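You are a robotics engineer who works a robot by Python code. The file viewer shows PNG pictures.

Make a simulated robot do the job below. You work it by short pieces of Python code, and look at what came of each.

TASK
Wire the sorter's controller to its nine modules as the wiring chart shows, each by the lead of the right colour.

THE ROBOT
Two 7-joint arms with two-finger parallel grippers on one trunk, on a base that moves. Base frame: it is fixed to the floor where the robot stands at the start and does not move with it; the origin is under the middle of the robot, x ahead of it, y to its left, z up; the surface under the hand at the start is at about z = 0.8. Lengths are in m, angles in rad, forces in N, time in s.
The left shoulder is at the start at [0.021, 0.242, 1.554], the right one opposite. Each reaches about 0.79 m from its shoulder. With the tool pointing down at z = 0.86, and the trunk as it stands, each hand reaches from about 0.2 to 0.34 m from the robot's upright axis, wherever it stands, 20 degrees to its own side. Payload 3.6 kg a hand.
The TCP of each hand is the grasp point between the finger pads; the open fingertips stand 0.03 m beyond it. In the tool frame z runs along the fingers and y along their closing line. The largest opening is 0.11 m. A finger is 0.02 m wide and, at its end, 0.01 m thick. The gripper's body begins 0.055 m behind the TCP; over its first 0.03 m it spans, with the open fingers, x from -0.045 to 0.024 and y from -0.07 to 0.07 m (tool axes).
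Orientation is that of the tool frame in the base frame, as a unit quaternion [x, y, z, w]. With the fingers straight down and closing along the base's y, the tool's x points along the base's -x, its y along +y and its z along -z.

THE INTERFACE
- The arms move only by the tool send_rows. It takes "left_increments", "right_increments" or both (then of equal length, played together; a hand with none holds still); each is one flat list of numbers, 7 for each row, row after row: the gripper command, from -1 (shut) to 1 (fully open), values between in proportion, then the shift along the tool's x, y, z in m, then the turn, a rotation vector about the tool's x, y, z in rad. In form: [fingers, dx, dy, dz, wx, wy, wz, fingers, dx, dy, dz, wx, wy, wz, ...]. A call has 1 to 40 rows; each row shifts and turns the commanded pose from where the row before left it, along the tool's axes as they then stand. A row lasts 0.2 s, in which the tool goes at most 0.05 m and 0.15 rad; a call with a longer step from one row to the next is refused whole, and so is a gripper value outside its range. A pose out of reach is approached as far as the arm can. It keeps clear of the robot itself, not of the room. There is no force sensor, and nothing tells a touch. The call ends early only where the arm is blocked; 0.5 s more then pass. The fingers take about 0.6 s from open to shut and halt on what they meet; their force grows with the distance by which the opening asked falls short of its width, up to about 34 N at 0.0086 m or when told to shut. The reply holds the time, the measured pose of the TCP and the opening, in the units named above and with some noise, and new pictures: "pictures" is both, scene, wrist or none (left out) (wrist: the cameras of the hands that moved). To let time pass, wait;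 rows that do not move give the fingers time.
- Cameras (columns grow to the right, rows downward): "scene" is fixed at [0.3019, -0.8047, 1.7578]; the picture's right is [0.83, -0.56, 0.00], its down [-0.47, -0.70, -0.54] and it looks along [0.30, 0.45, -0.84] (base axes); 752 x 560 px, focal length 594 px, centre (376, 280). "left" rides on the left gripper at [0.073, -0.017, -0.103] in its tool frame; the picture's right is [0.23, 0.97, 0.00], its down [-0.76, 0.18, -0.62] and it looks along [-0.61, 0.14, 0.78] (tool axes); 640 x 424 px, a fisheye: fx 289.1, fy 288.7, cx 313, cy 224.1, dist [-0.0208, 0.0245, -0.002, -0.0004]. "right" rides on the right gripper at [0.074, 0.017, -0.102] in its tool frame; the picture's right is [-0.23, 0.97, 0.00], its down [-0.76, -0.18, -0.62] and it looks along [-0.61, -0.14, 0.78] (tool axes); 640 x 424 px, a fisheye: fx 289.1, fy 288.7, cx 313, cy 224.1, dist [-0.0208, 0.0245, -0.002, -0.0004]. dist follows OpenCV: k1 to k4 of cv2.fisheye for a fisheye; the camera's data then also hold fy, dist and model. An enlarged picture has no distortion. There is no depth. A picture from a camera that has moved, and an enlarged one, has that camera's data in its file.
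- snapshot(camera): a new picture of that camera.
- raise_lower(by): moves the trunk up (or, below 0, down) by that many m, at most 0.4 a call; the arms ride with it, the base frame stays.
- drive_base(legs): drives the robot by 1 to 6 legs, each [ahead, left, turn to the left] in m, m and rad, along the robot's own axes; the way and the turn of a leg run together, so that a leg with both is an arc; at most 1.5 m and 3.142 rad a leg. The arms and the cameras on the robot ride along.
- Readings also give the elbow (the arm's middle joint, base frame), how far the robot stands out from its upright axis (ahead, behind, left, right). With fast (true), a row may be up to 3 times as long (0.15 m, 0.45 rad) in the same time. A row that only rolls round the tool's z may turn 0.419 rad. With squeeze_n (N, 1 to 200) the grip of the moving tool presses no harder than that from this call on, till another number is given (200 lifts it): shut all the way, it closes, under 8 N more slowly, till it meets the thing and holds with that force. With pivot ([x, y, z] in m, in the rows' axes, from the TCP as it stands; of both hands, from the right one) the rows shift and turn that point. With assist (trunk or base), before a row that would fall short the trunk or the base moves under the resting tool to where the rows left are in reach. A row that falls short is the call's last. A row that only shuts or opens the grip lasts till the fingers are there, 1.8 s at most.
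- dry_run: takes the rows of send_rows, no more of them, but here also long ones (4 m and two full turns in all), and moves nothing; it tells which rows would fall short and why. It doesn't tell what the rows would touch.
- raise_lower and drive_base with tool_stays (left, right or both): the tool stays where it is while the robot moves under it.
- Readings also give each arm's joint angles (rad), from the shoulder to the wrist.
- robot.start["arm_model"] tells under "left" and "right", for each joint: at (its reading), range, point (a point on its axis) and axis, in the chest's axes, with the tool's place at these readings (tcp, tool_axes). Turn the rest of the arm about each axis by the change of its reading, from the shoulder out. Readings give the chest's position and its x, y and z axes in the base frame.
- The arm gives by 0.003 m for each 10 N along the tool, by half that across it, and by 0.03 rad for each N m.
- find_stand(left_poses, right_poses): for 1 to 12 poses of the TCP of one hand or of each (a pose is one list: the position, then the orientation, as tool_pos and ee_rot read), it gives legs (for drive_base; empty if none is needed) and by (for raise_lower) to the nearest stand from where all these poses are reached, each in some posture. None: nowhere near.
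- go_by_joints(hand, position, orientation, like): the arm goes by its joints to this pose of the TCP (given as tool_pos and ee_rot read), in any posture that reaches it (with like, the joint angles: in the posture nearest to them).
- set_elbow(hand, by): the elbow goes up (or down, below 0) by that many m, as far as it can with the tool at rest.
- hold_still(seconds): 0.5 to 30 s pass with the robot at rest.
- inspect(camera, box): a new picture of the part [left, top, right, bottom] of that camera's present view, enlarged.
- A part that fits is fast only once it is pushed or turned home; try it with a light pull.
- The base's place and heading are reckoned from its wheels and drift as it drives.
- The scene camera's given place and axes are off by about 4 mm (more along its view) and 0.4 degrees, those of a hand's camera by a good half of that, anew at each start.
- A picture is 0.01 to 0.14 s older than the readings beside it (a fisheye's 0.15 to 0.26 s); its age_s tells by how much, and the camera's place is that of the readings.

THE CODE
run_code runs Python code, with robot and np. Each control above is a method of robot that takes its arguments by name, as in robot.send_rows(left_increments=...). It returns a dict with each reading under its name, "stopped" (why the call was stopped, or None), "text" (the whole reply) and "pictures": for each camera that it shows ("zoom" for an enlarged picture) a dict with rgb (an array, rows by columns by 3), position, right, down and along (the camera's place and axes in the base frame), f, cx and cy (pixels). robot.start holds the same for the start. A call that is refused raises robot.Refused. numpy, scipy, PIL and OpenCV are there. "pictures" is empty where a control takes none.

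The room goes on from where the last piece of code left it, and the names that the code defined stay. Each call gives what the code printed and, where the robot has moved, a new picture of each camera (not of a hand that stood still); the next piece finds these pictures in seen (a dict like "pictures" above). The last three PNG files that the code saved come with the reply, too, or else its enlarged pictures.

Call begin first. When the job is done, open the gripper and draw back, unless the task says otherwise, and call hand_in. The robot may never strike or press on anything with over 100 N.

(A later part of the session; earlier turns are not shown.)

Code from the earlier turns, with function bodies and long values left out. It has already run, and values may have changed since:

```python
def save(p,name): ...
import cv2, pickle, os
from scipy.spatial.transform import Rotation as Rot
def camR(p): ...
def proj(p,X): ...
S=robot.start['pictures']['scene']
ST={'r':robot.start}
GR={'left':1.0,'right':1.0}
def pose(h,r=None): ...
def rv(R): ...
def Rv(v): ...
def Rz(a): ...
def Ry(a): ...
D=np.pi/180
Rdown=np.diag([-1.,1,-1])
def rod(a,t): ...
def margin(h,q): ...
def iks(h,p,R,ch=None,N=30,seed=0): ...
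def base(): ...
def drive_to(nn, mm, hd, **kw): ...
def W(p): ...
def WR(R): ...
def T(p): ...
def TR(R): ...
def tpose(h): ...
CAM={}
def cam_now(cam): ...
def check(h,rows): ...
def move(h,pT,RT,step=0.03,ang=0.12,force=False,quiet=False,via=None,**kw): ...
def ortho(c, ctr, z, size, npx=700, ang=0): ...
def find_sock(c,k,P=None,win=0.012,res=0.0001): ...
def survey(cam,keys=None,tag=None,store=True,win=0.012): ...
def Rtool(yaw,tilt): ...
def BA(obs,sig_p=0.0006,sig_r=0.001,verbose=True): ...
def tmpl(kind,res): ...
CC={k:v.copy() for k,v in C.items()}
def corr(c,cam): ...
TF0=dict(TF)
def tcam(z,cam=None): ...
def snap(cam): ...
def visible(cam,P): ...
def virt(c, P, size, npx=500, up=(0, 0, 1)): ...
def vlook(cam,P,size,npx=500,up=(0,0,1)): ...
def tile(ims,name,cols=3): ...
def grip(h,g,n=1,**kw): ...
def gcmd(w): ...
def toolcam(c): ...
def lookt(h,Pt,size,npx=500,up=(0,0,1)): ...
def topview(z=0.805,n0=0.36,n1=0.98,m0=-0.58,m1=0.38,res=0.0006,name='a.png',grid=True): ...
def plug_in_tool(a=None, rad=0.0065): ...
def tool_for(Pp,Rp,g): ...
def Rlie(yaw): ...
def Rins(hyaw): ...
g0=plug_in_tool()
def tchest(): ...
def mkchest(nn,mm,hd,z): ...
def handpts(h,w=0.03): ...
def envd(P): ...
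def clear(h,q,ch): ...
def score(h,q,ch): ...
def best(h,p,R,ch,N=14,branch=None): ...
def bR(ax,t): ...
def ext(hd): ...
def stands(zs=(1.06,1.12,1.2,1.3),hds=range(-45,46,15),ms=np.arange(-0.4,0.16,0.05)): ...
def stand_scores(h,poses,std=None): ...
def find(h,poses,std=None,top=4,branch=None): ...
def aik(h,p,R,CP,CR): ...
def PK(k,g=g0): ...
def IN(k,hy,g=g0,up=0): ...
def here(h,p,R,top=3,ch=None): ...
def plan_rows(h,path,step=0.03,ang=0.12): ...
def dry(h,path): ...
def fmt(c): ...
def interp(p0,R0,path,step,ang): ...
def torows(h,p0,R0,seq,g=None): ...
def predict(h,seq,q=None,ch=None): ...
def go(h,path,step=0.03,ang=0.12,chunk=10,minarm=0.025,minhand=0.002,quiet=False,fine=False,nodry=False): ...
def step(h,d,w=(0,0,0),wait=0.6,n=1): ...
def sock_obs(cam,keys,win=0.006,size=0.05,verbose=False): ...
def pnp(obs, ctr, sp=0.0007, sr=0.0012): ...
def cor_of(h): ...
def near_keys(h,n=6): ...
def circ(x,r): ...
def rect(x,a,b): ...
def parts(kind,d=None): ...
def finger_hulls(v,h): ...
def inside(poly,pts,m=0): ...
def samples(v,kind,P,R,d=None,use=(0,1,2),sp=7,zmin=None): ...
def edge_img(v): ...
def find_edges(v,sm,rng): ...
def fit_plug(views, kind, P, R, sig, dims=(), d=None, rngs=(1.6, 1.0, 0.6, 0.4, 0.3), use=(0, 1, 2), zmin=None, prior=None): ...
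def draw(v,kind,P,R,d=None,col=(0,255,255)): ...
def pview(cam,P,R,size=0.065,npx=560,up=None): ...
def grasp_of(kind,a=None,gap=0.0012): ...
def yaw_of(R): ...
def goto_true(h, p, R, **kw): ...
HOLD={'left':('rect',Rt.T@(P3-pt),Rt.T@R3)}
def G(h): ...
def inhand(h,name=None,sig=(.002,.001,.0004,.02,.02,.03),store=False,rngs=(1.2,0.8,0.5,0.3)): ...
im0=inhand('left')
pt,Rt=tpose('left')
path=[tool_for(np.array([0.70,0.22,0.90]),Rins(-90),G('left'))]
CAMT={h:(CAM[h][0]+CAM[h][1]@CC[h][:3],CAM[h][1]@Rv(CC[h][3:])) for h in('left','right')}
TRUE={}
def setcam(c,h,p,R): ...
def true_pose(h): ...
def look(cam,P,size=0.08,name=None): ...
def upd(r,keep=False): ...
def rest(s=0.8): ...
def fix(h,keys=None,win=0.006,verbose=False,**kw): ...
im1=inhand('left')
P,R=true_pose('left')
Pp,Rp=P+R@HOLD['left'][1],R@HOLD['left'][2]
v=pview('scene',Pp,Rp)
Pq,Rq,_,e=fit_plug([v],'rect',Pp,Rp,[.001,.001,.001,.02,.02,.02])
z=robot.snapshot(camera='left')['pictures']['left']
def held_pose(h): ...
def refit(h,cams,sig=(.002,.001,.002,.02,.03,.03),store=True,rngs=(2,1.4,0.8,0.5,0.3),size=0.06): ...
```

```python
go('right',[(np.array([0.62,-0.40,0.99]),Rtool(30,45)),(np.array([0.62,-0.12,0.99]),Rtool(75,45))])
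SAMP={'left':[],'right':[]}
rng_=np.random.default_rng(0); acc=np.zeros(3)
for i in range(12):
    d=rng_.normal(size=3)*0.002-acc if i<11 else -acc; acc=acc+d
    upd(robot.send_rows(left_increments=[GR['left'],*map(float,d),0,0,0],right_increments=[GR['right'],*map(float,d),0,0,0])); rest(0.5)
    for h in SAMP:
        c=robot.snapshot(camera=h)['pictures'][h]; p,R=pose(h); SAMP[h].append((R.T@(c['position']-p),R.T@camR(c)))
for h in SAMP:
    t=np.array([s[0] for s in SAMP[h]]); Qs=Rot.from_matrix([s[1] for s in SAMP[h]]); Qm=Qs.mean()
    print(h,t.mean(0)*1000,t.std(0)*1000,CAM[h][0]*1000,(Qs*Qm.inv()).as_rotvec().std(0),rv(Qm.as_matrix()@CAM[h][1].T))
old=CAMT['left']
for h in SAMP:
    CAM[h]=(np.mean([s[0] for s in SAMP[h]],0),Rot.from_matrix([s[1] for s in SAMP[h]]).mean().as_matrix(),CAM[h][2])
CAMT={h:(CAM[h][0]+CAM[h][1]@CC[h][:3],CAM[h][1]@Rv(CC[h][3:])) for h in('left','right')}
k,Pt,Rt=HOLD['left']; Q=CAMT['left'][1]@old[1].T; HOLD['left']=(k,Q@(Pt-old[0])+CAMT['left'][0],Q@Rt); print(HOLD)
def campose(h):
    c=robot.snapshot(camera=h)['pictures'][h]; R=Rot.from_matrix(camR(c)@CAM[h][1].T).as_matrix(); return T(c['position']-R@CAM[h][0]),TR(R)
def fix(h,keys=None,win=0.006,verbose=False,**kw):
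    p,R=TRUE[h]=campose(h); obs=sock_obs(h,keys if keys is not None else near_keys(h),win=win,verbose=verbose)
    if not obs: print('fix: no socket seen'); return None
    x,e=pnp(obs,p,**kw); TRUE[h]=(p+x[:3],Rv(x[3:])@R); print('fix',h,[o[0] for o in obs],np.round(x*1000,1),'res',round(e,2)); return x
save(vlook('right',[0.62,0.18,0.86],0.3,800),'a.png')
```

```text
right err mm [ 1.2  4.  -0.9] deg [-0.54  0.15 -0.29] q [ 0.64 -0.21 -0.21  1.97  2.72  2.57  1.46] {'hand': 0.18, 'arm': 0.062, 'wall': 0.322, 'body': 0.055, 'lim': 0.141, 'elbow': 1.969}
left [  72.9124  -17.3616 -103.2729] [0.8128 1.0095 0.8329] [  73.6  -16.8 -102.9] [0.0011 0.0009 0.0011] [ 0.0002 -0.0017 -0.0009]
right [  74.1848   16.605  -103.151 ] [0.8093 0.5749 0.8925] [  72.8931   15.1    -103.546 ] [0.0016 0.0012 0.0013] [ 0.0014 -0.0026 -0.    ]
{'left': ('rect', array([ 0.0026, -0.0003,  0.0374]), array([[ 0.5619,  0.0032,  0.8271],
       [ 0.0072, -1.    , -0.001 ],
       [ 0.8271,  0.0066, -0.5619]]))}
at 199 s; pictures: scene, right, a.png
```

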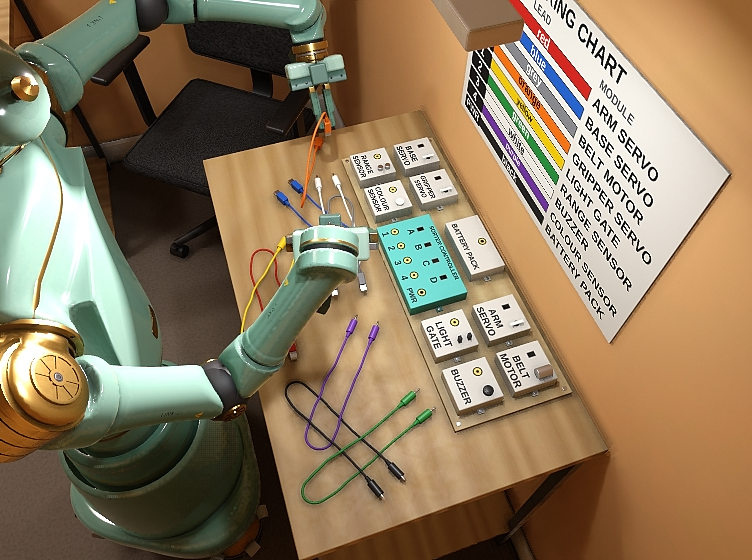

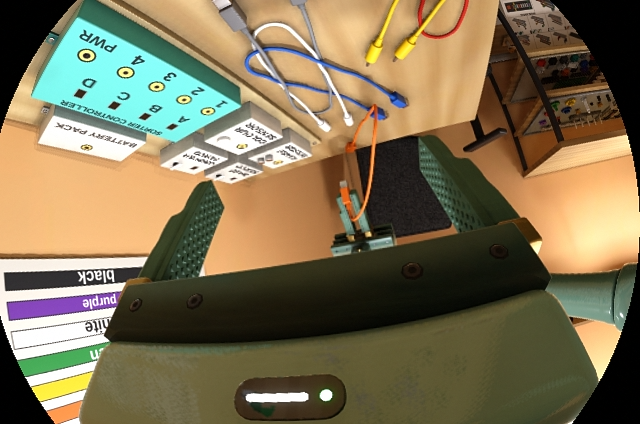

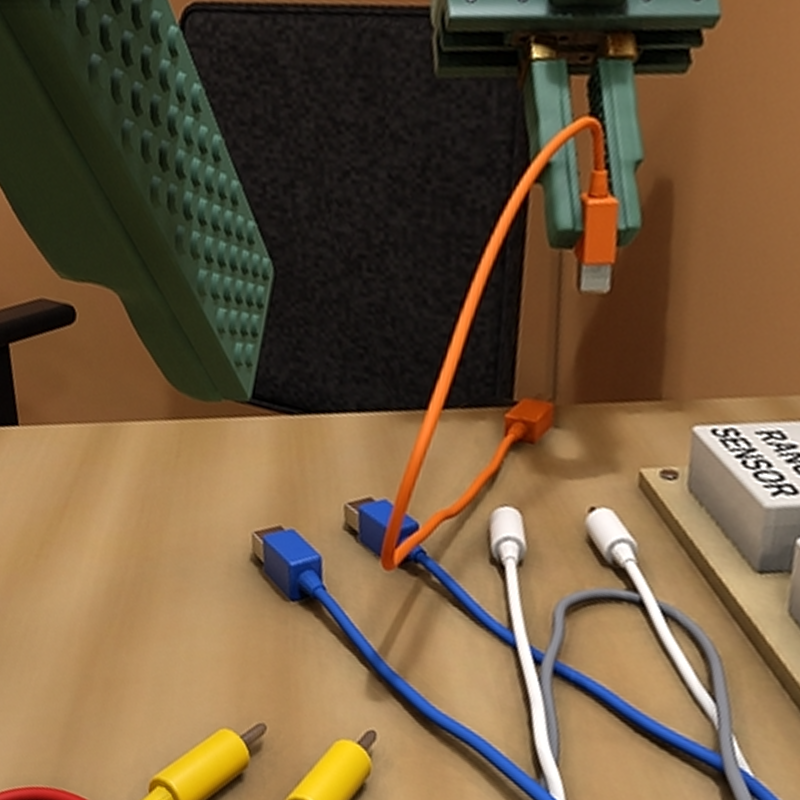

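```python
go('right',[(np.array([0.62,-0.36,0.99]),Rtool(30,45))])
pp,RR=tool_for(np.array([0.700,0.245,0.8075]),Rlie(10),G('left'))
go('left',(pp+[0,0,0.07],RR),ang=0.1)
go('left',(pp+[0,0,0.006],RR),step=0.015); rest(); fix('left'); print(held_pose('left')[0])
```

```text
right err mm [-1.7 -0.  -0.9] deg [ 0.19  0.01 -0.03] q [0.48 0.04 0.26 2.33 2.58 2.65 1.64] {'hand': 0.192, 'arm': 0.059, 'wall': 0.406, 'body': 0.095, 'lim': 0.179, 'elbow': 2.334}
left err mm [-1.2 -1.  -1.2] deg [-0.11 -0.22 -0.04] q [ 1.46  1.23 -1.86  2.12  0.41 -1.2  -1.1 ] {'hand': 0.092, 'arm': 0.154, 'wall': 0.395, 'body': 0.27, 'lim': 0.391, 'elbow': 2.122}
left err mm [ 0.4 -1.2  0.7] deg [-0.31 -0.   -0.25] q [ 1.35  1.14 -1.92  1.98  0.22 -1.14 -0.94] {'hand': 0.03, 'arm': 0.091, 'wall': 0.396, 'body': 0.265, 'lim': 0.537, 'elbow': 1.976}
fix left ['rng', 'col'] [-1.3  0.2  0.6  0.1 -0.2 -1. ] res 0.03
[0.7004 0.2445 0.8153]
at 208 s; pictures: scene, right, left, 857_zoom.png, 858_zoom.png
```

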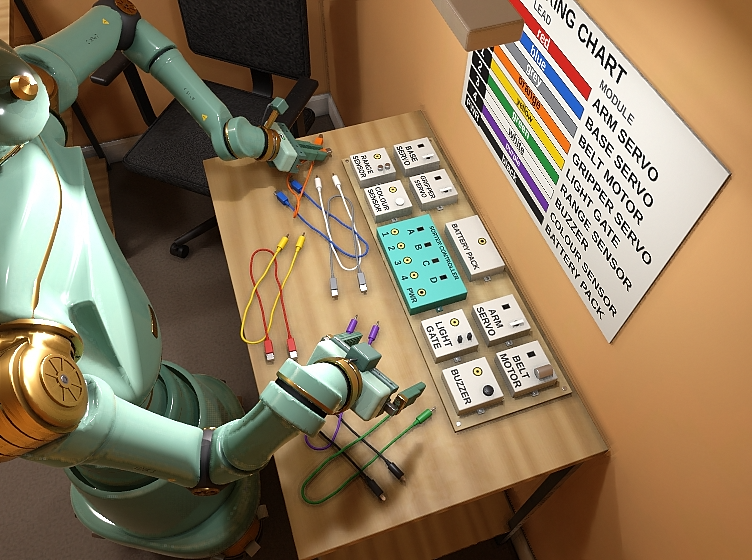

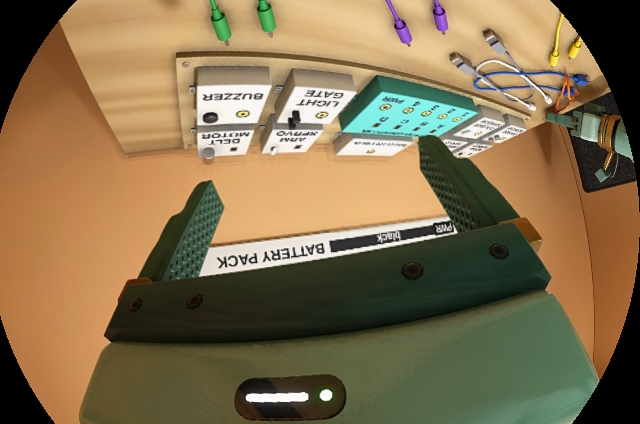

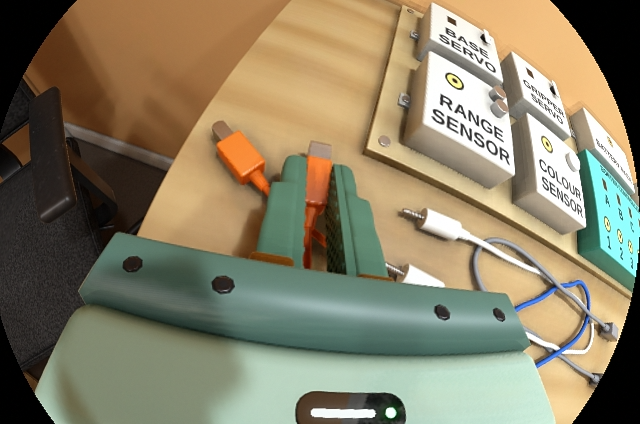

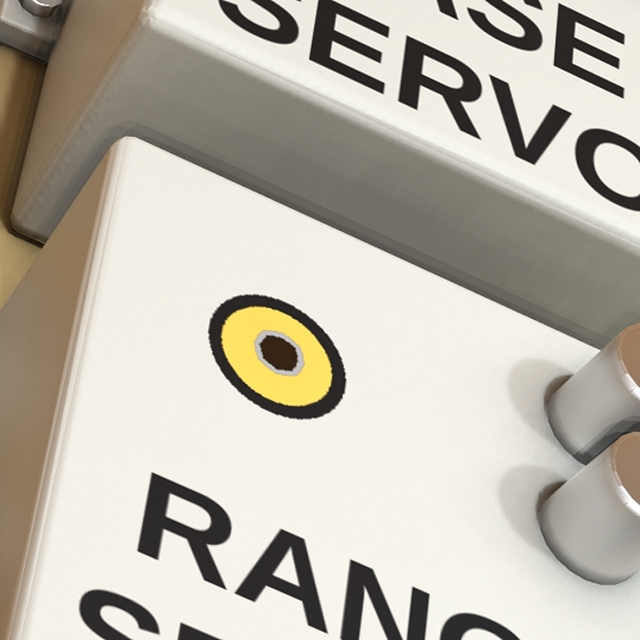

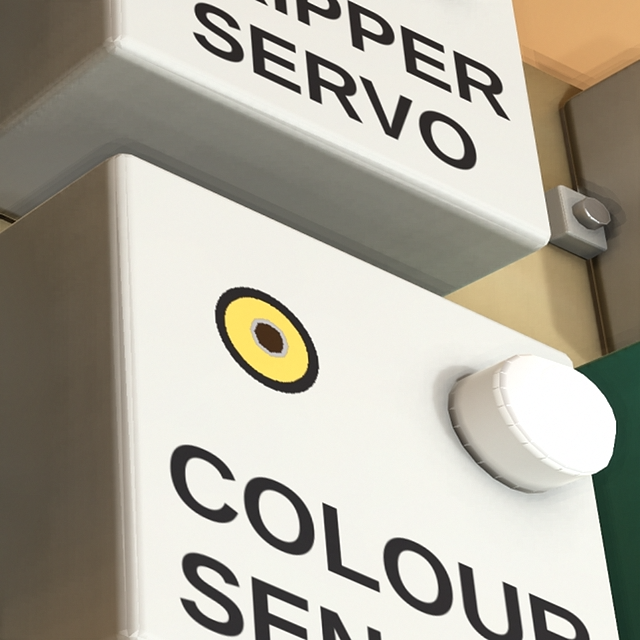

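```python
def blank(): save(np.zeros((2,2,3),np.uint8),'a.png')
go('left',tool_for(np.array([0.700,0.245,0.90]),Rlie(10),G('left')),step=0.02)
go('left',tool_for(np.array([0.720,0.240,0.92]),Rlie(-25),G('left')),ang=0.08); rest()
tile([vlook('scene',[0.62,0.22,0.84],0.36,700),vlook('right',[0.62,0.22,0.84],0.36,700)],'a.png')
```

```text
left err mm [1.3 1.5 0.2] deg [0.31 0.45 0.39] q [ 1.51  1.25 -1.84  2.15  0.5  -1.23 -1.15] {'hand': 0.115, 'arm': 0.172, 'wall': 0.394, 'body': 0.271, 'lim': 0.358, 'elbow': 2.155}
left err mm [-0.1 -0.6  0. ] deg [-0.32  0.   -0.31] q [ 1.91  1.37 -2.2   1.9   1.01 -0.21 -2.54] {'hand': 0.129, 'arm': 0.118, 'wall': 0.362, 'body': 0.276, 'lim': 0.37, 'elbow': 1.895}
at 213 s; pictures: scene, left, a.png
```

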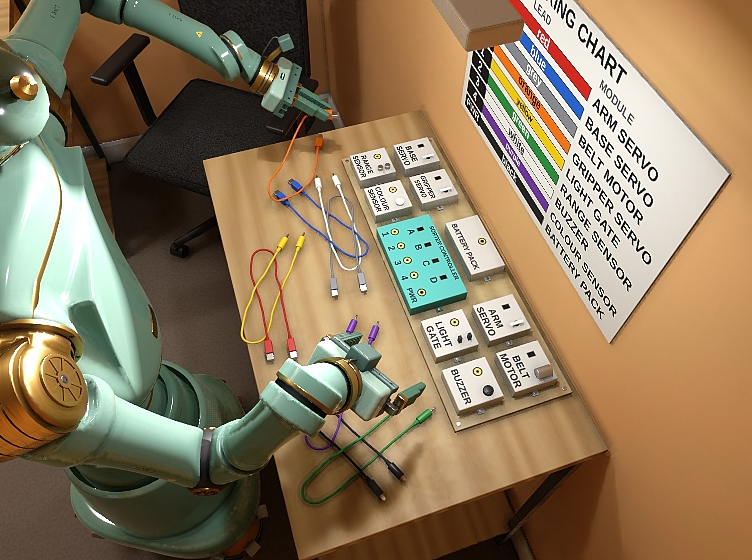

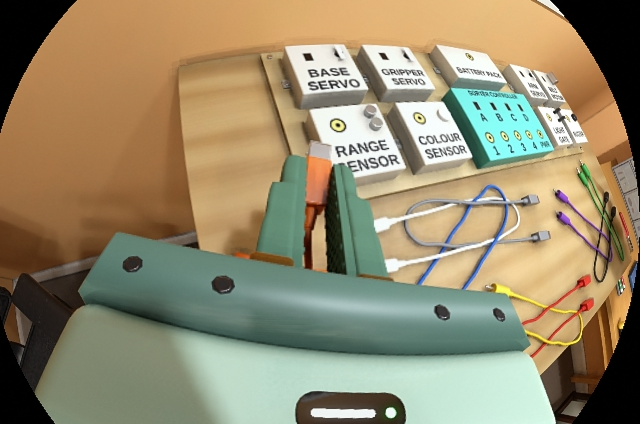

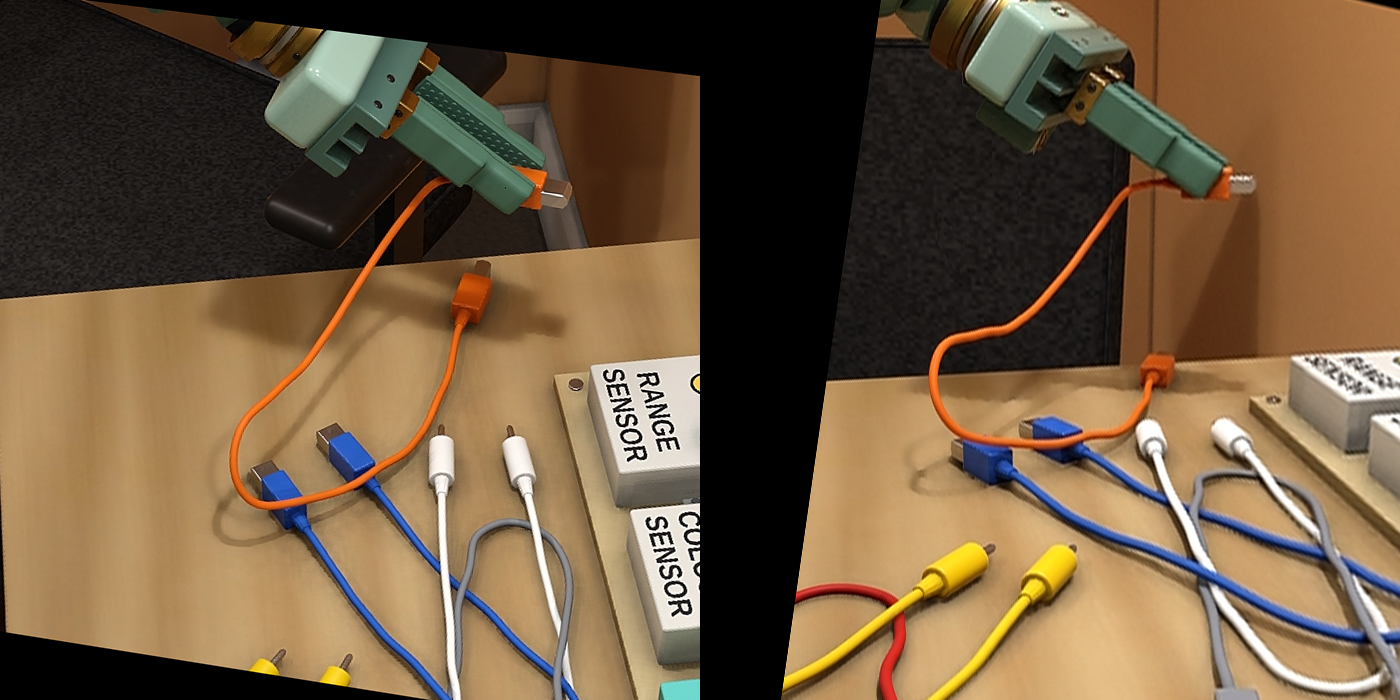

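```python
go('left',[tool_for(np.array([0.720,0.25,1.0]),Rlie(5),G('left')),tool_for(np.array([0.72,0.255,1.2]),Rlie(5)@Ry(-10*D),G('left'))],step=0.02); rest()
tile([vlook('scene',[0.66,0.24,0.98],0.55,700),vlook('right',[0.66,0.24,0.98],0.55,700)],'a.png')
```

```text
left err mm [-1.6  1.4  0.1] deg [ 0.06 -0.45  0.23] q [ 2.16  1.36 -1.61  2.19  1.3  -1.36 -1.71] {'hand': 0.259, 'arm': 0.236, 'wall': 0.398, 'body': 0.276, 'lim': 0.326, 'elbow': 2.187}
at 218 s; pictures: scene, left, a.png
```

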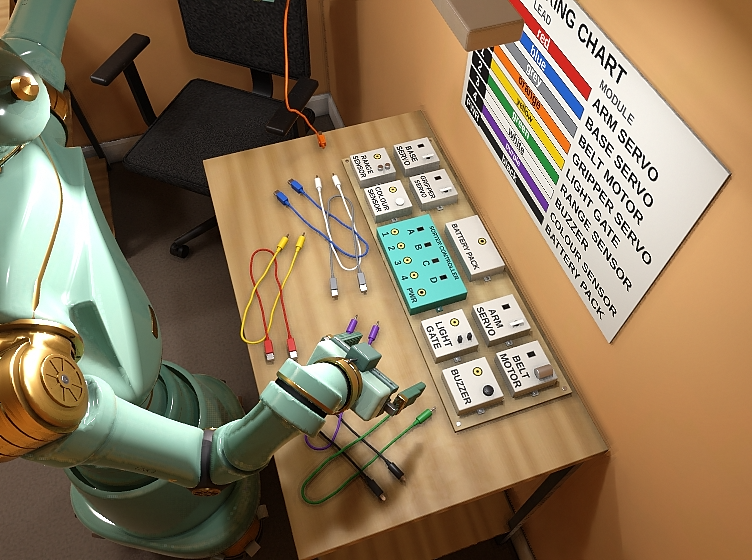

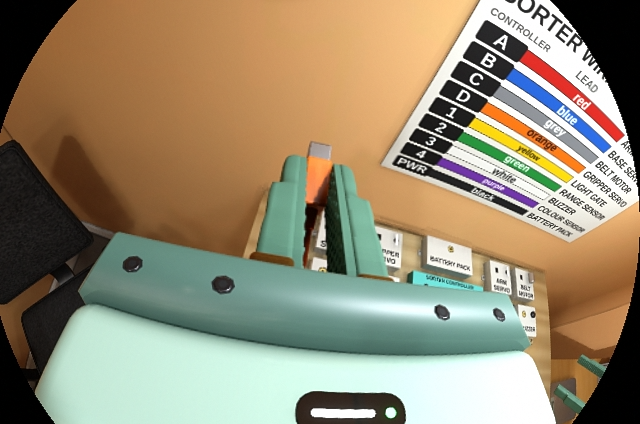

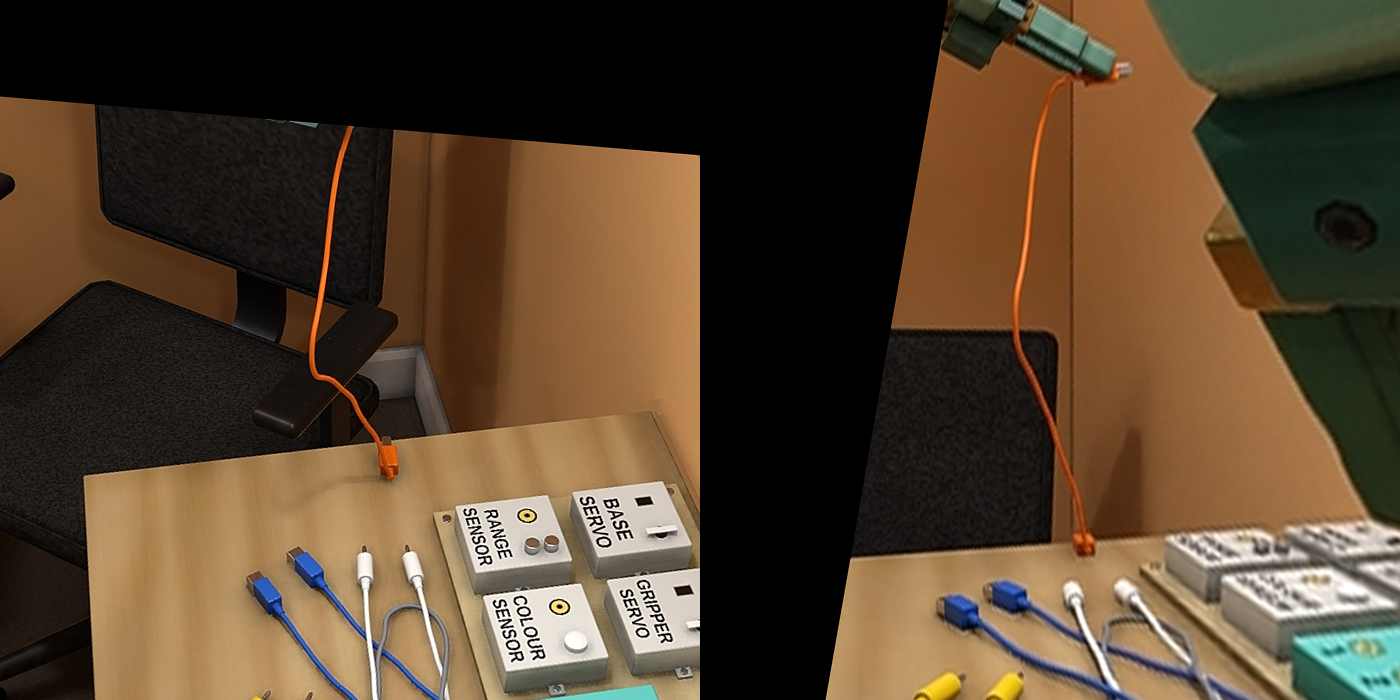

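```python
def gop(h,*poses,**kw): go(h,[tool_for(np.array(P,float),R,G(h)) for P,R in poses],**kw)
gop('left',([0.72,0.255,1.33],Rlie(5)@Ry(-20*D)),step=0.015); rest(1.5)
a=vlook('right',[0.66,0.24,1.0],0.55,700)
gop('left',([0.56,0.255,1.33],Rlie(5)@Ry(-20*D)),step=0.012); rest(2)
tile([a,vlook('scene',[0.52,0.25,0.9],0.4,700),vlook('right',[0.52,0.24,0.95],0.45,700)],'a.png')
```

```text
left err mm [ 1.1 -1.1 -0.6] deg [0.18 0.19 0.19] q [ 2.38  1.26 -1.56  2.04  1.41 -1.41 -1.79] {'hand': 0.317, 'arm': 0.25, 'wall': 0.408, 'body': 0.273, 'lim': 0.474, 'elbow': 2.039}
left err mm [ 1.9 -0.1  1.5] deg [0.09 0.17 0.12] q [ 2.58  1.54 -1.34  2.42  1.88 -1.81 -1.65] {'hand': 0.356, 'arm': 0.286, 'wall': 0.568, 'body': 0.251, 'lim': 0.09, 'elbow': 2.423}
at 228 s; pictures: scene, left
```

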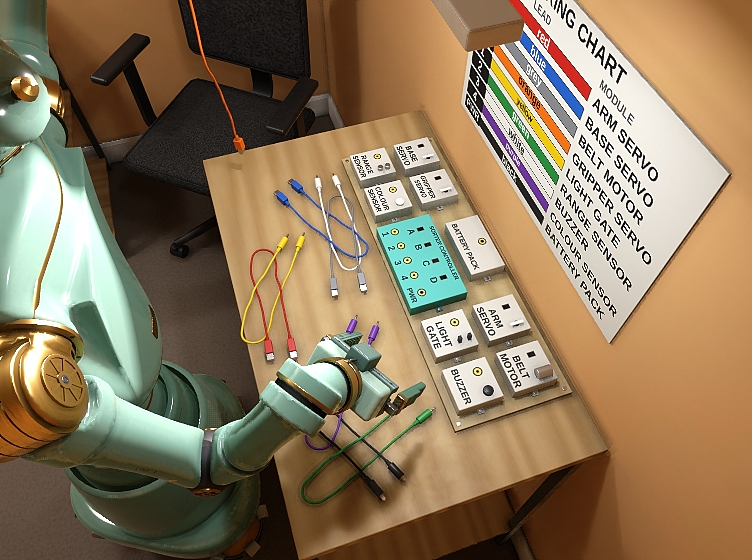

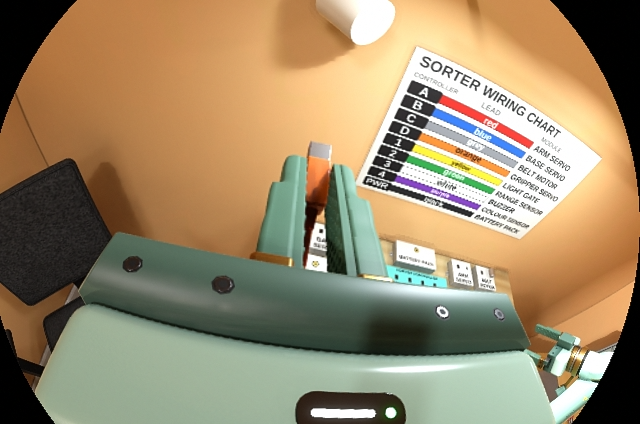

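View /workdir/runs/start0/a.png

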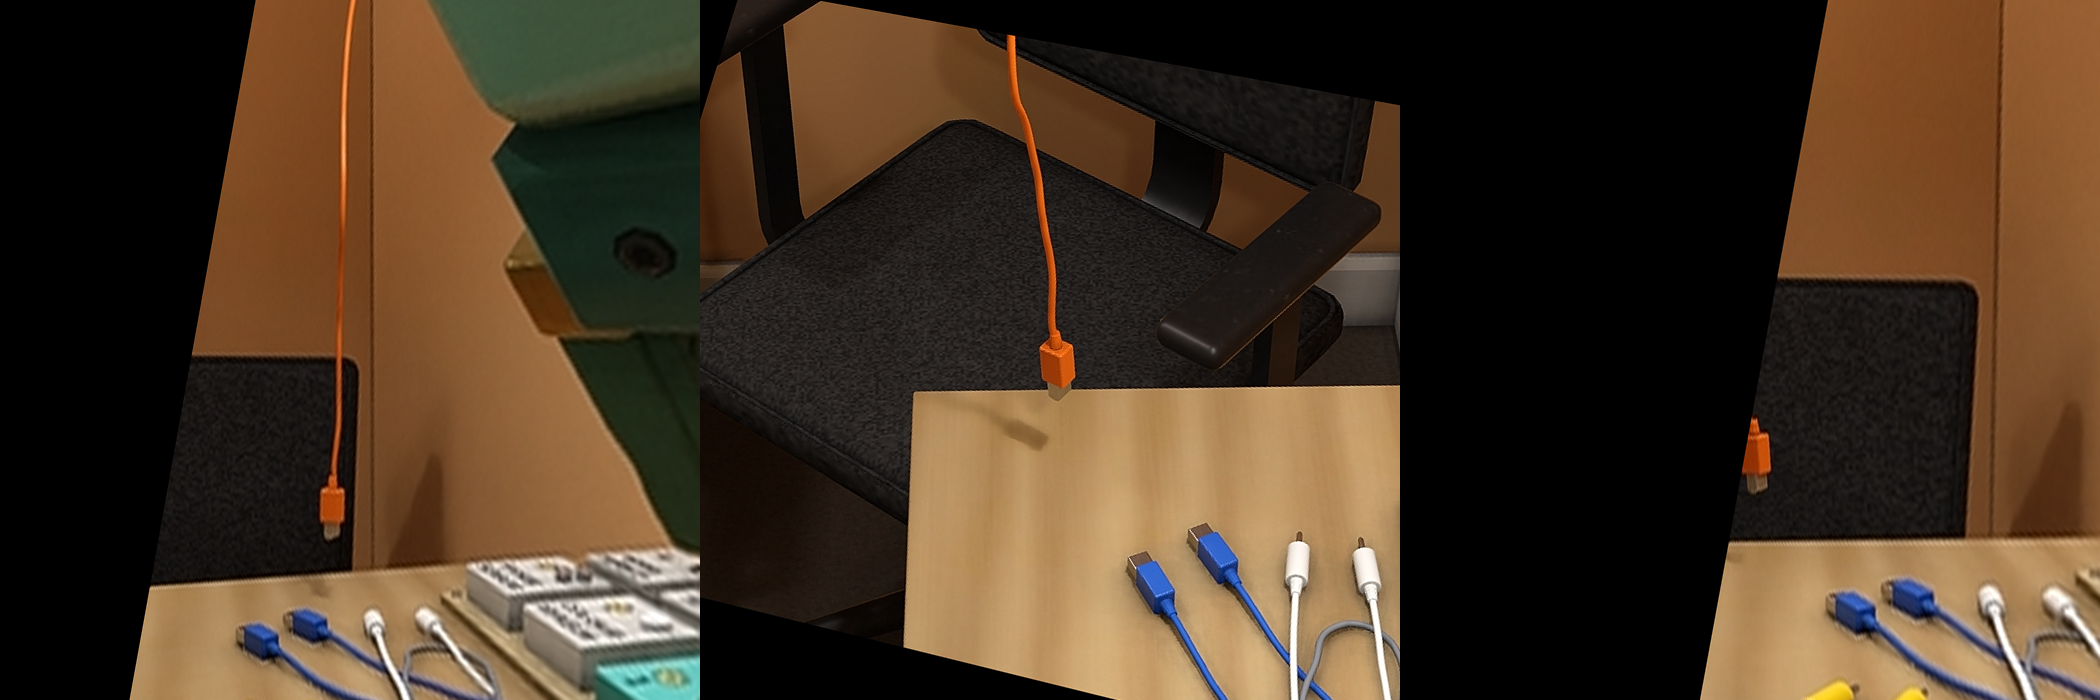

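```python
gop('left',([0.555,0.19,1.33],Rlie(5)@Ry(-20*D)),step=0.01); rest(1.5)
gop('left',([0.555,0.19,1.285],Rlie(5)@Ry(-20*D)),([0.555,0.23,1.24],Rlie(5)@Ry(-20*D)),([0.58,0.27,1.19],Rlie(5)@Ry(-15*D)),step=0.01); rest()
a=vlook('scene',[0.55,0.22,0.85],0.4,600)
gop('left',([0.70,0.275,1.10],Rlie(0)@Ry(-10*D)),([0.82,0.275,0.97],Rlie(0)),([0.88,0.275,0.88],Rlie(0)),step=0.015); rest()
tile([a,vlook('scene',[0.65,0.22,0.85],0.5,600)],'a.png')
```

```text
left err mm [-2.4 -1.3 -0.9] deg [ 0.02 -0.42 -0.02] q [ 2.61  1.32 -1.33  2.51  1.97 -1.99 -1.28] {'hand': 0.397, 'arm': 0.282, 'wall': 0.577, 'body': 0.197, 'lim': 0.0, 'elbow': 2.513}
Traceback (most recent call last):
  File "code45", line 3, in <module>
    gop('left',([0.555,0.19,1.285],Rlie(5)@Ry(-20*D)),([0.555,0.23,1.24],Rlie(5)@Ry(-20*D)),([0.58,0.27,1.19],Rlie(5)@Ry(-15*D)),step=0.01); rest()
    ~~~^^^^^^^^^^^^^^^^^^^^^^^^^^^^^^^^^^^^^^^^^^^^^^^^^^^^^^^^^^^^^^^^^^^^^^^^^^^^^^^^^^^^^^^^^^^^^^^^^^^^^^^^^^^^^^^^^^^^^^^^^^^^^^^^^^^^
  File "code44", line 2, in gop
    def gop(h,*poses,**kw): go(h,[tool_for(np.array(P,float),R,G(h)) for P,R in poses],**kw)
                            ~~^^^^^^^^^^^^^^^^^^^^^^^^^^^^^^^^^^^^^^^^^^^^^^^^^^^^^^^^^^^^^^
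  File "code31", line 25, in go
    if not ok: raise RuntimeError('dry run: '+t)
               ^^^^^^^^^^^^^^^^^^^^^^^^^^^^^^^^^
RuntimeError: dry run: left hand would fall short: row 1, 2, 3 (row 1: joint 4 at its end (1 is at the shoulder); short by 0.044 m and 0.0 rad; the last pose is in reach with the trunk moved by -0.1 m; with assist the robot looks for a place from which the rows are in reach)
at 234 s; pictures: scene, left
```

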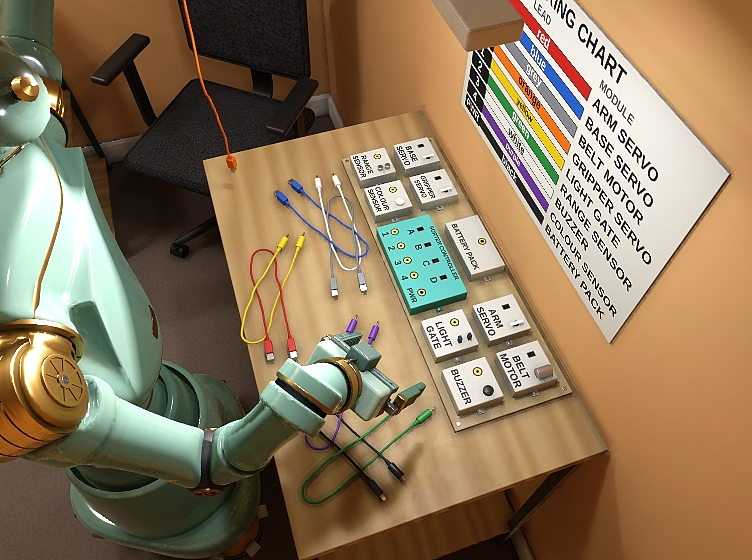

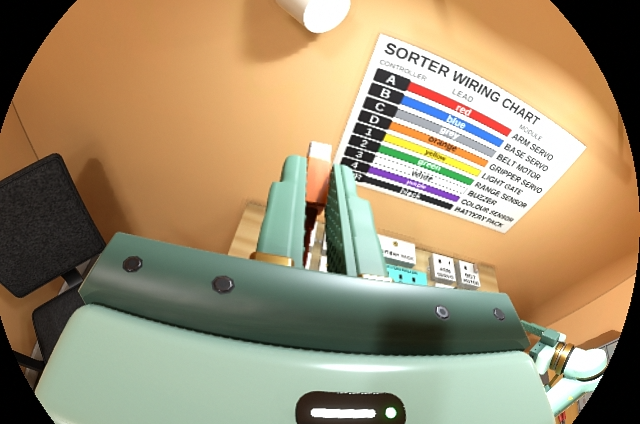

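```python
Ra=Rlie(-25)@Ry(5*D)
gop('left',([0.555,0.20,1.33],Ra),step=0.01,ang=0.05); rest(1)
gop('left',([0.555,0.20,1.285],Ra),([0.555,0.24,1.24],Ra),([0.59,0.275,1.19],Ra),step=0.01); rest()
a=vlook('scene',[0.55,0.22,0.85],0.4,600)
gop('left',([0.70,0.275,1.10],Rlie(0)),([0.82,0.275,0.97],Rlie(0)),([0.88,0.275,0.88],Rlie(0)),step=0.015); rest()
tile([a,vlook('scene',[0.65,0.22,0.85],0.5,600)],'a.png')
```

```text
left err mm [-0.2 -0.8  1.2] deg [-0.19  0.22 -0.11] q [ 2.52  1.33 -1.26  1.99  2.57 -1.96 -2.08] {'hand': 0.389, 'arm': 0.275, 'wall': 0.516, 'body': 0.276, 'lim': 0.289, 'elbow': 1.986}
left err mm [ 0.1  1.2 -1.4] deg [-0.09  0.22 -0.07] q [ 2.25  1.71 -1.43  2.13  2.26 -1.5  -2.64] {'hand': 0.226, 'arm': 0.273, 'wall': 0.48, 'body': 0.277, 'lim': 0.365, 'elbow': 2.128}
left err mm [ 3.6 -0.4  4.3] deg [ 0.18 -0.34 -0.17] q [ 1.51  0.89 -1.76  1.28  0.7  -0.49 -1.87] {'hand': 0.065, 'arm': 0.125, 'wall': 0.215, 'body': 0.249, 'lim': 0.81, 'elbow': 1.281}
at 254 s; pictures: scene, left, a.png
```

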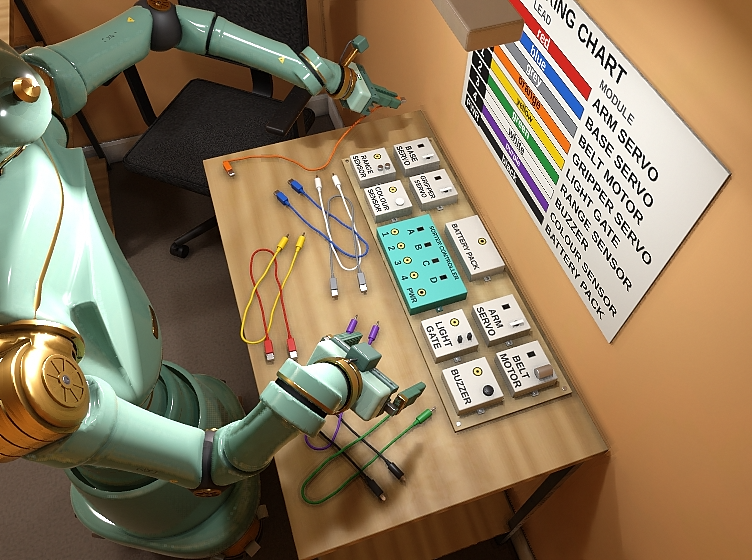

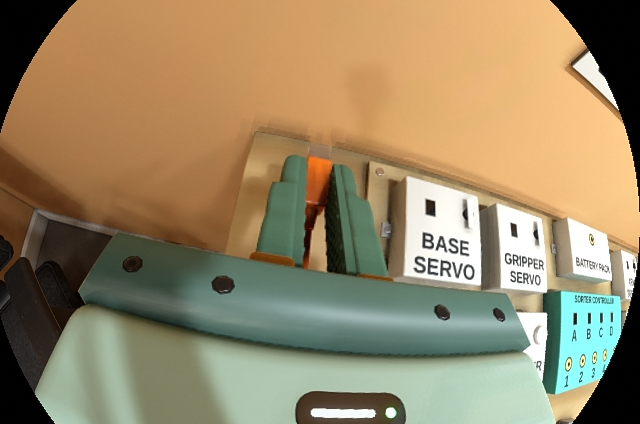

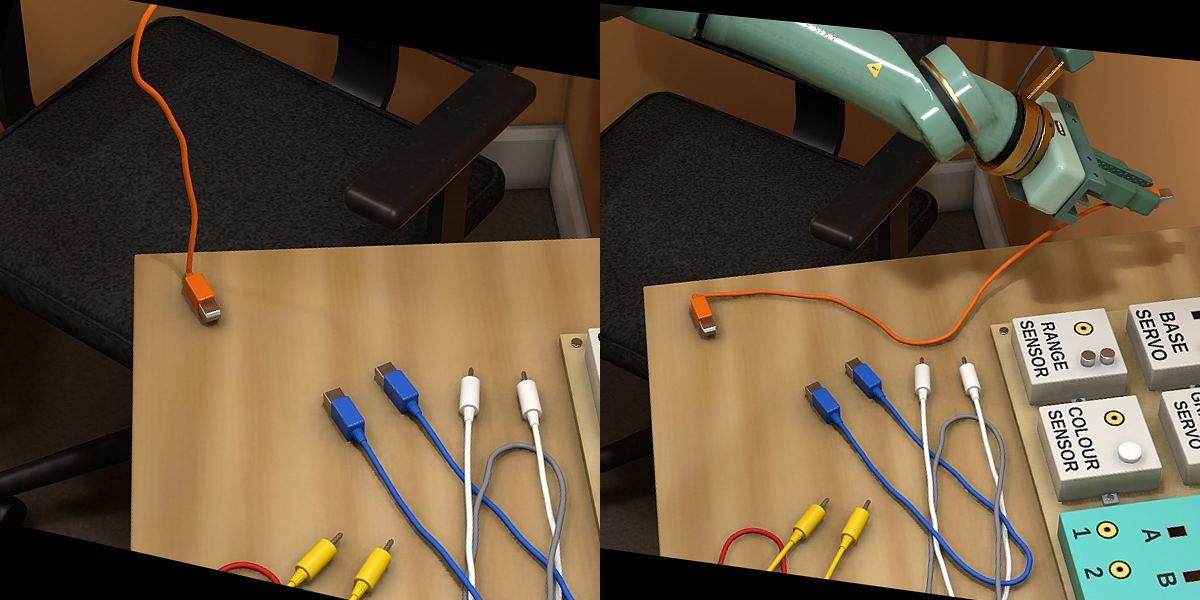

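```python
gop('left',([0.91,0.278,0.83],Rlie(0)),step=0.015); rest(); fix('left'); Pp,Rp=held_pose('left'); print(Pp)
step('left',[0,0,0.8095-Pp[2]],n=3)
grip('left',gcmd(0.03),2)
p,R=tpose('left'); go('left',[(p+[0,0,0.05],R),(np.array([0.74,0.2,0.95]),R)],step=0.02); grip('left',1,2)
go('left',[(np.array([0.66,0.03,0.93]),Rz(0)@tool_for(np.zeros(3),Rlie(0)@Ry(25*D),g0)[1])]); rest(); fix('left')
c=look('left',[0.65,0.03,0.80],0.3); save(ortho(c,[0.64,0.03],0.804,0.32,1100),'a.png')
```

```text
left err mm [-0.2  0.4 -3.2] deg [-0.29  0.01  0.39] q [ 1.42  0.72 -1.79  0.95  0.68 -0.28 -1.92] {'hand': 0.015, 'arm': 0.074, 'wall': 0.188, 'body': 0.232, 'lim': 0.775, 'elbow': 0.946}
fix left ['base'] [ 0.4  1.2 -0.8  0.2  0.   0.2] res 0.01
[0.9104 0.2791 0.8276]
left err mm [-1.2 -0.9  0.7] deg [0.1  0.01 0.05] q [ 1.5   1.12 -1.66  1.97  0.65 -1.03 -1.49] {'hand': 0.118, 'arm': 0.151, 'wall': 0.326, 'body': 0.265, 'lim': 0.543, 'elbow': 1.97}
left err mm [-1.6 -1.7 -0.7] deg [ 0.48 -0.   -0.01] q [ 1.62  0.68 -1.7   2.05  1.36 -1.64 -1.18] {'hand': 0.155, 'arm': 0.165, 'wall': 0.345, 'body': 0.203, 'lim': 0.462, 'elbow': 2.051}
fix left ['1', 'col', '2', 'A', '3', 'B'] [0.7 0.3 0.6 0.  2.4 0.4] res 0.12
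at 266 s; pictures: scene, left, a.png
```

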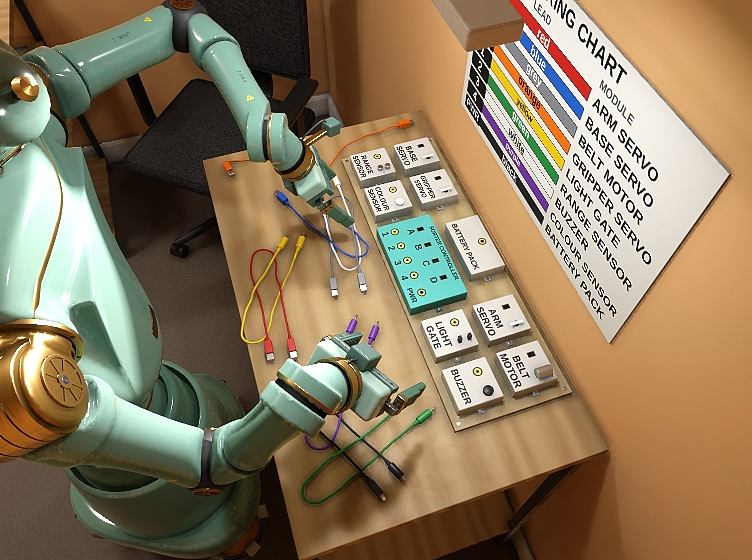

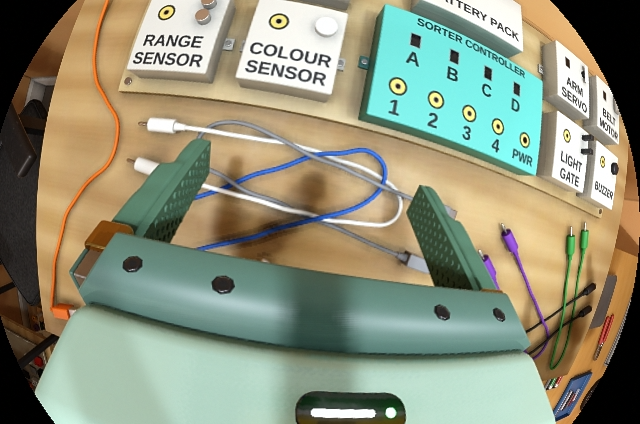

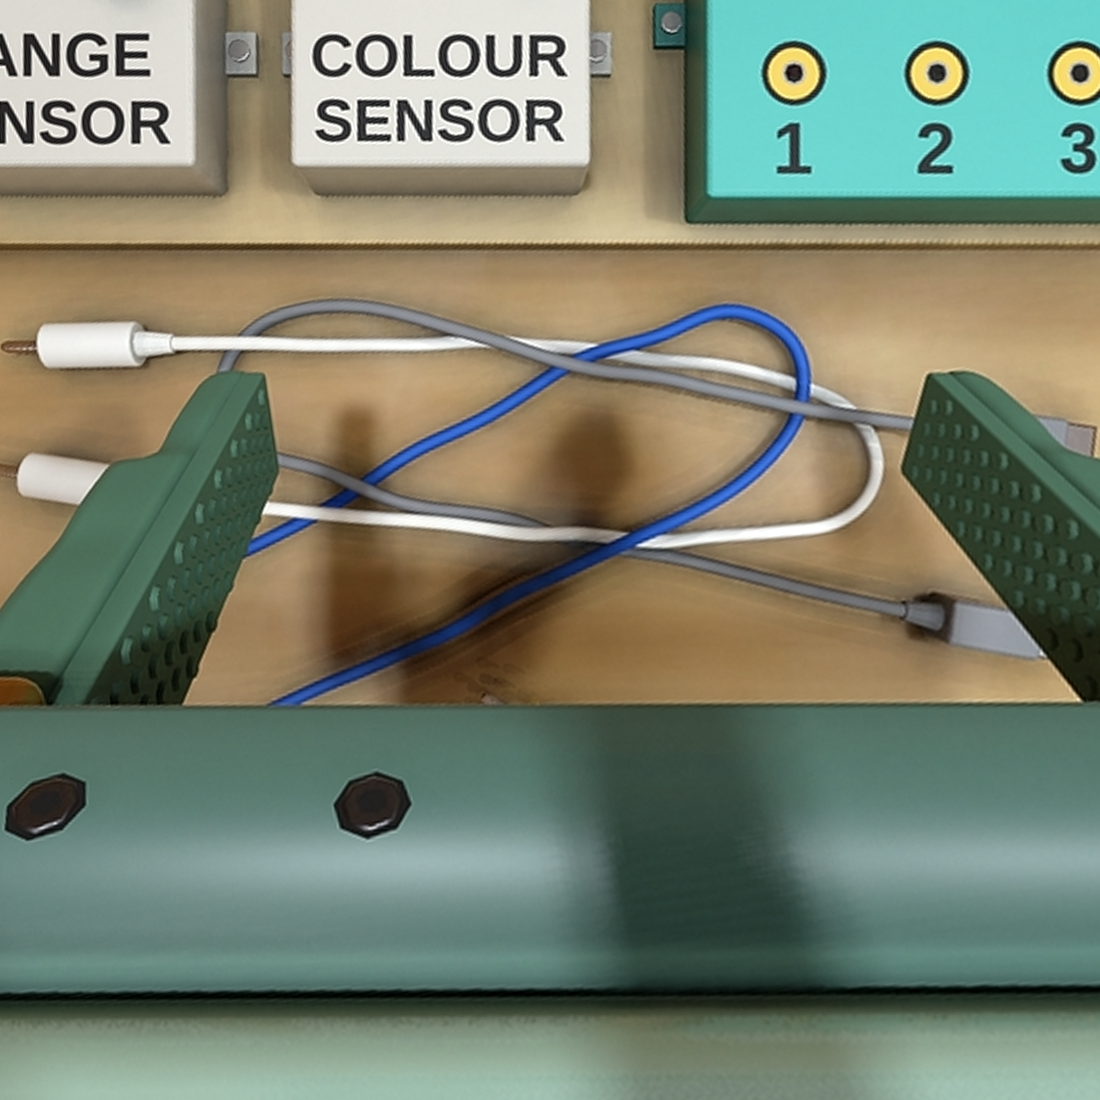

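```python
def full(cam):
    c=setcam(dict(robot.snapshot(camera=cam)['pictures'][cam]),cam,*true_pose(cam)); c['cam']=cam; return c
go('left',[(np.array([0.62,0.30,1.05]),Rtool(20,20))]); rest()
go('right',[(np.array([0.62,-0.48,0.99]),Rtool(-10,30))]); rest()
F1=full('right'); F2=full('left')
R0c=tcam(dict(robot.start['pictures']['right'],TF=TF0),'right')
def mosaic(c,z,ctr,size,npx=600):
    im=ortho(c,ctr,z,size,npx)
    for k in np.arange(-2,2,0.1):
        i=int(npx/2-(k-ctr[0])/size*npx); j=int(npx/2-(k-ctr[1])/size*npx)
        cv2.line(im,(0,i),(8,i),(255,255,255),1); cv2.putText(im,'%.1f'%k,(10,i+4),0,0.4,(255,255,255),1); cv2.line(im,(j,0),(j,8),(255,255,255),1); cv2.putText(im,'%.1f'%k,(j-14,20),0,0.35,(255,255,255),1)
    return im
tile([mosaic(F1,0.75,[0.4,-0.7],1.2),mosaic(R0c,0.75,[0.4,-0.7],1.2),mosaic(F1,0.0,[0.3,-0.7],1.6),mosaic(F2,0.05,[0.3,0.5],1.6),mosaic(F2,0.48,[0.4,0.5],1.2),mosaic(tcam(robot.snapshot(camera='scene')['pictures']['scene'],'scene'),0.48,[0.4,0.5],1.2)],'a.png')
```

```text
Traceback (most recent call last):
  File "code48", line 4, in <module>
    go('left',[(np.array([0.62,0.30,1.05]),Rtool(20,20))]); rest()
    ~~^^^^^^^^^^^^^^^^^^^^^^^^^^^^^^^^^^^^^^^^^^^^^^^^^^^^
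  File "code31", line 25, in go
    if not ok: raise RuntimeError('dry run: '+t)
               ^^^^^^^^^^^^^^^^^^^^^^^^^^^^^^^^^
RuntimeError: dry run: left hand would fall short: row 12, 13, 14, 15, 16, 17, 18, 19 (row 12: joint 6, 7 at its end (1 is at the shoulder); short by 0.005 m and 0.052 rad; another posture of the arm reaches the last pose; with assist the robot looks for a place from which the rows are in reach)
at 266 s; pictures: scene
```

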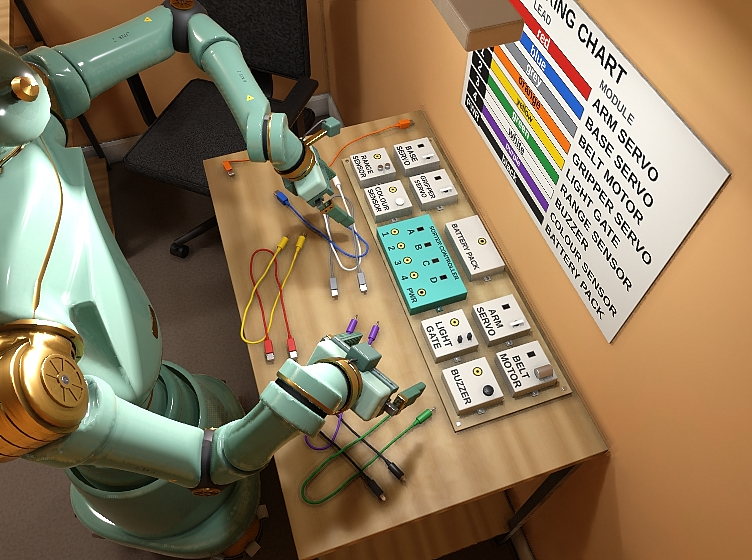

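```python
def Rtop(yaw,tilt): return Rz(yaw*D)@Ry(-tilt*D)@Rdown@Rz(np.pi)   # camera on top
go('left',[(np.array([0.60,0.32,1.05]),Rtop(10,35))]); rest()
go('right',[(np.array([0.62,-0.48,0.99]),Rtool(-10,30))]); rest()
F1=full('right'); F2=full('left')
R0c=tcam(dict(robot.start['pictures']['right'],TF=TF0),'right')
def mosaic(c,z,ctr,size,npx=600):
    im=ortho(c,ctr,z,size,npx)
    for k in np.arange(-2,2,0.1):
        i=int(npx/2-(k-ctr[0])/size*npx); j=int(npx/2-(k-ctr[1])/size*npx)
        cv2.line(im,(0,i),(8,i),(255,255,255),1); cv2.putText(im,'%.1f'%k,(10,i+4),0,0.4,(255,255,255),1); cv2.line(im,(j,0),(j,8),(255,255,255),1); cv2.putText(im,'%.1f'%k,(j-14,20),0,0.3,(255,255,255),1)
    return im
L0c=tcam(dict(robot.start['pictures']['left'],TF=TF0),'left'); Sc=tcam(S,'scene')
tile([mosaic(F1,0.75,[0.4,-0.7],1.2),mosaic(R0c,0.75,[0.4,-0.7],1.2),mosaic(R0c,0.0,[0.3,-0.7],1.6),mosaic(L0c,0.05,[0.3,0.6],1.6),mosaic(L0c,0.48,[0.4,0.6],1.2),mosaic(Sc,0.48,[0.4,0.6],1.2)],'a.png')
```

```text
left err mm [-0.5  2.9 -1. ] deg [-0.52 -0.06 -0.12] q [ 1.76  1.62 -1.47  2.2   1.63 -1.45 -1.91] {'hand': 0.132, 'arm': 0.2, 'wall': 0.416, 'body': 0.278, 'lim': 0.31, 'elbow': 2.203}
right err mm [ 2.4 -1.   0.7] deg [-0.26 -0.19 -0.22] q [0.55 0.49 0.12 2.21 2.29 2.88 2.15] {'hand': 0.22, 'arm': 0.089, 'wall': 0.38, 'body': 0.182, 'lim': -0.02, 'elbow': 2.211}
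at 272 s; pictures: scene, right, left, a.png
```

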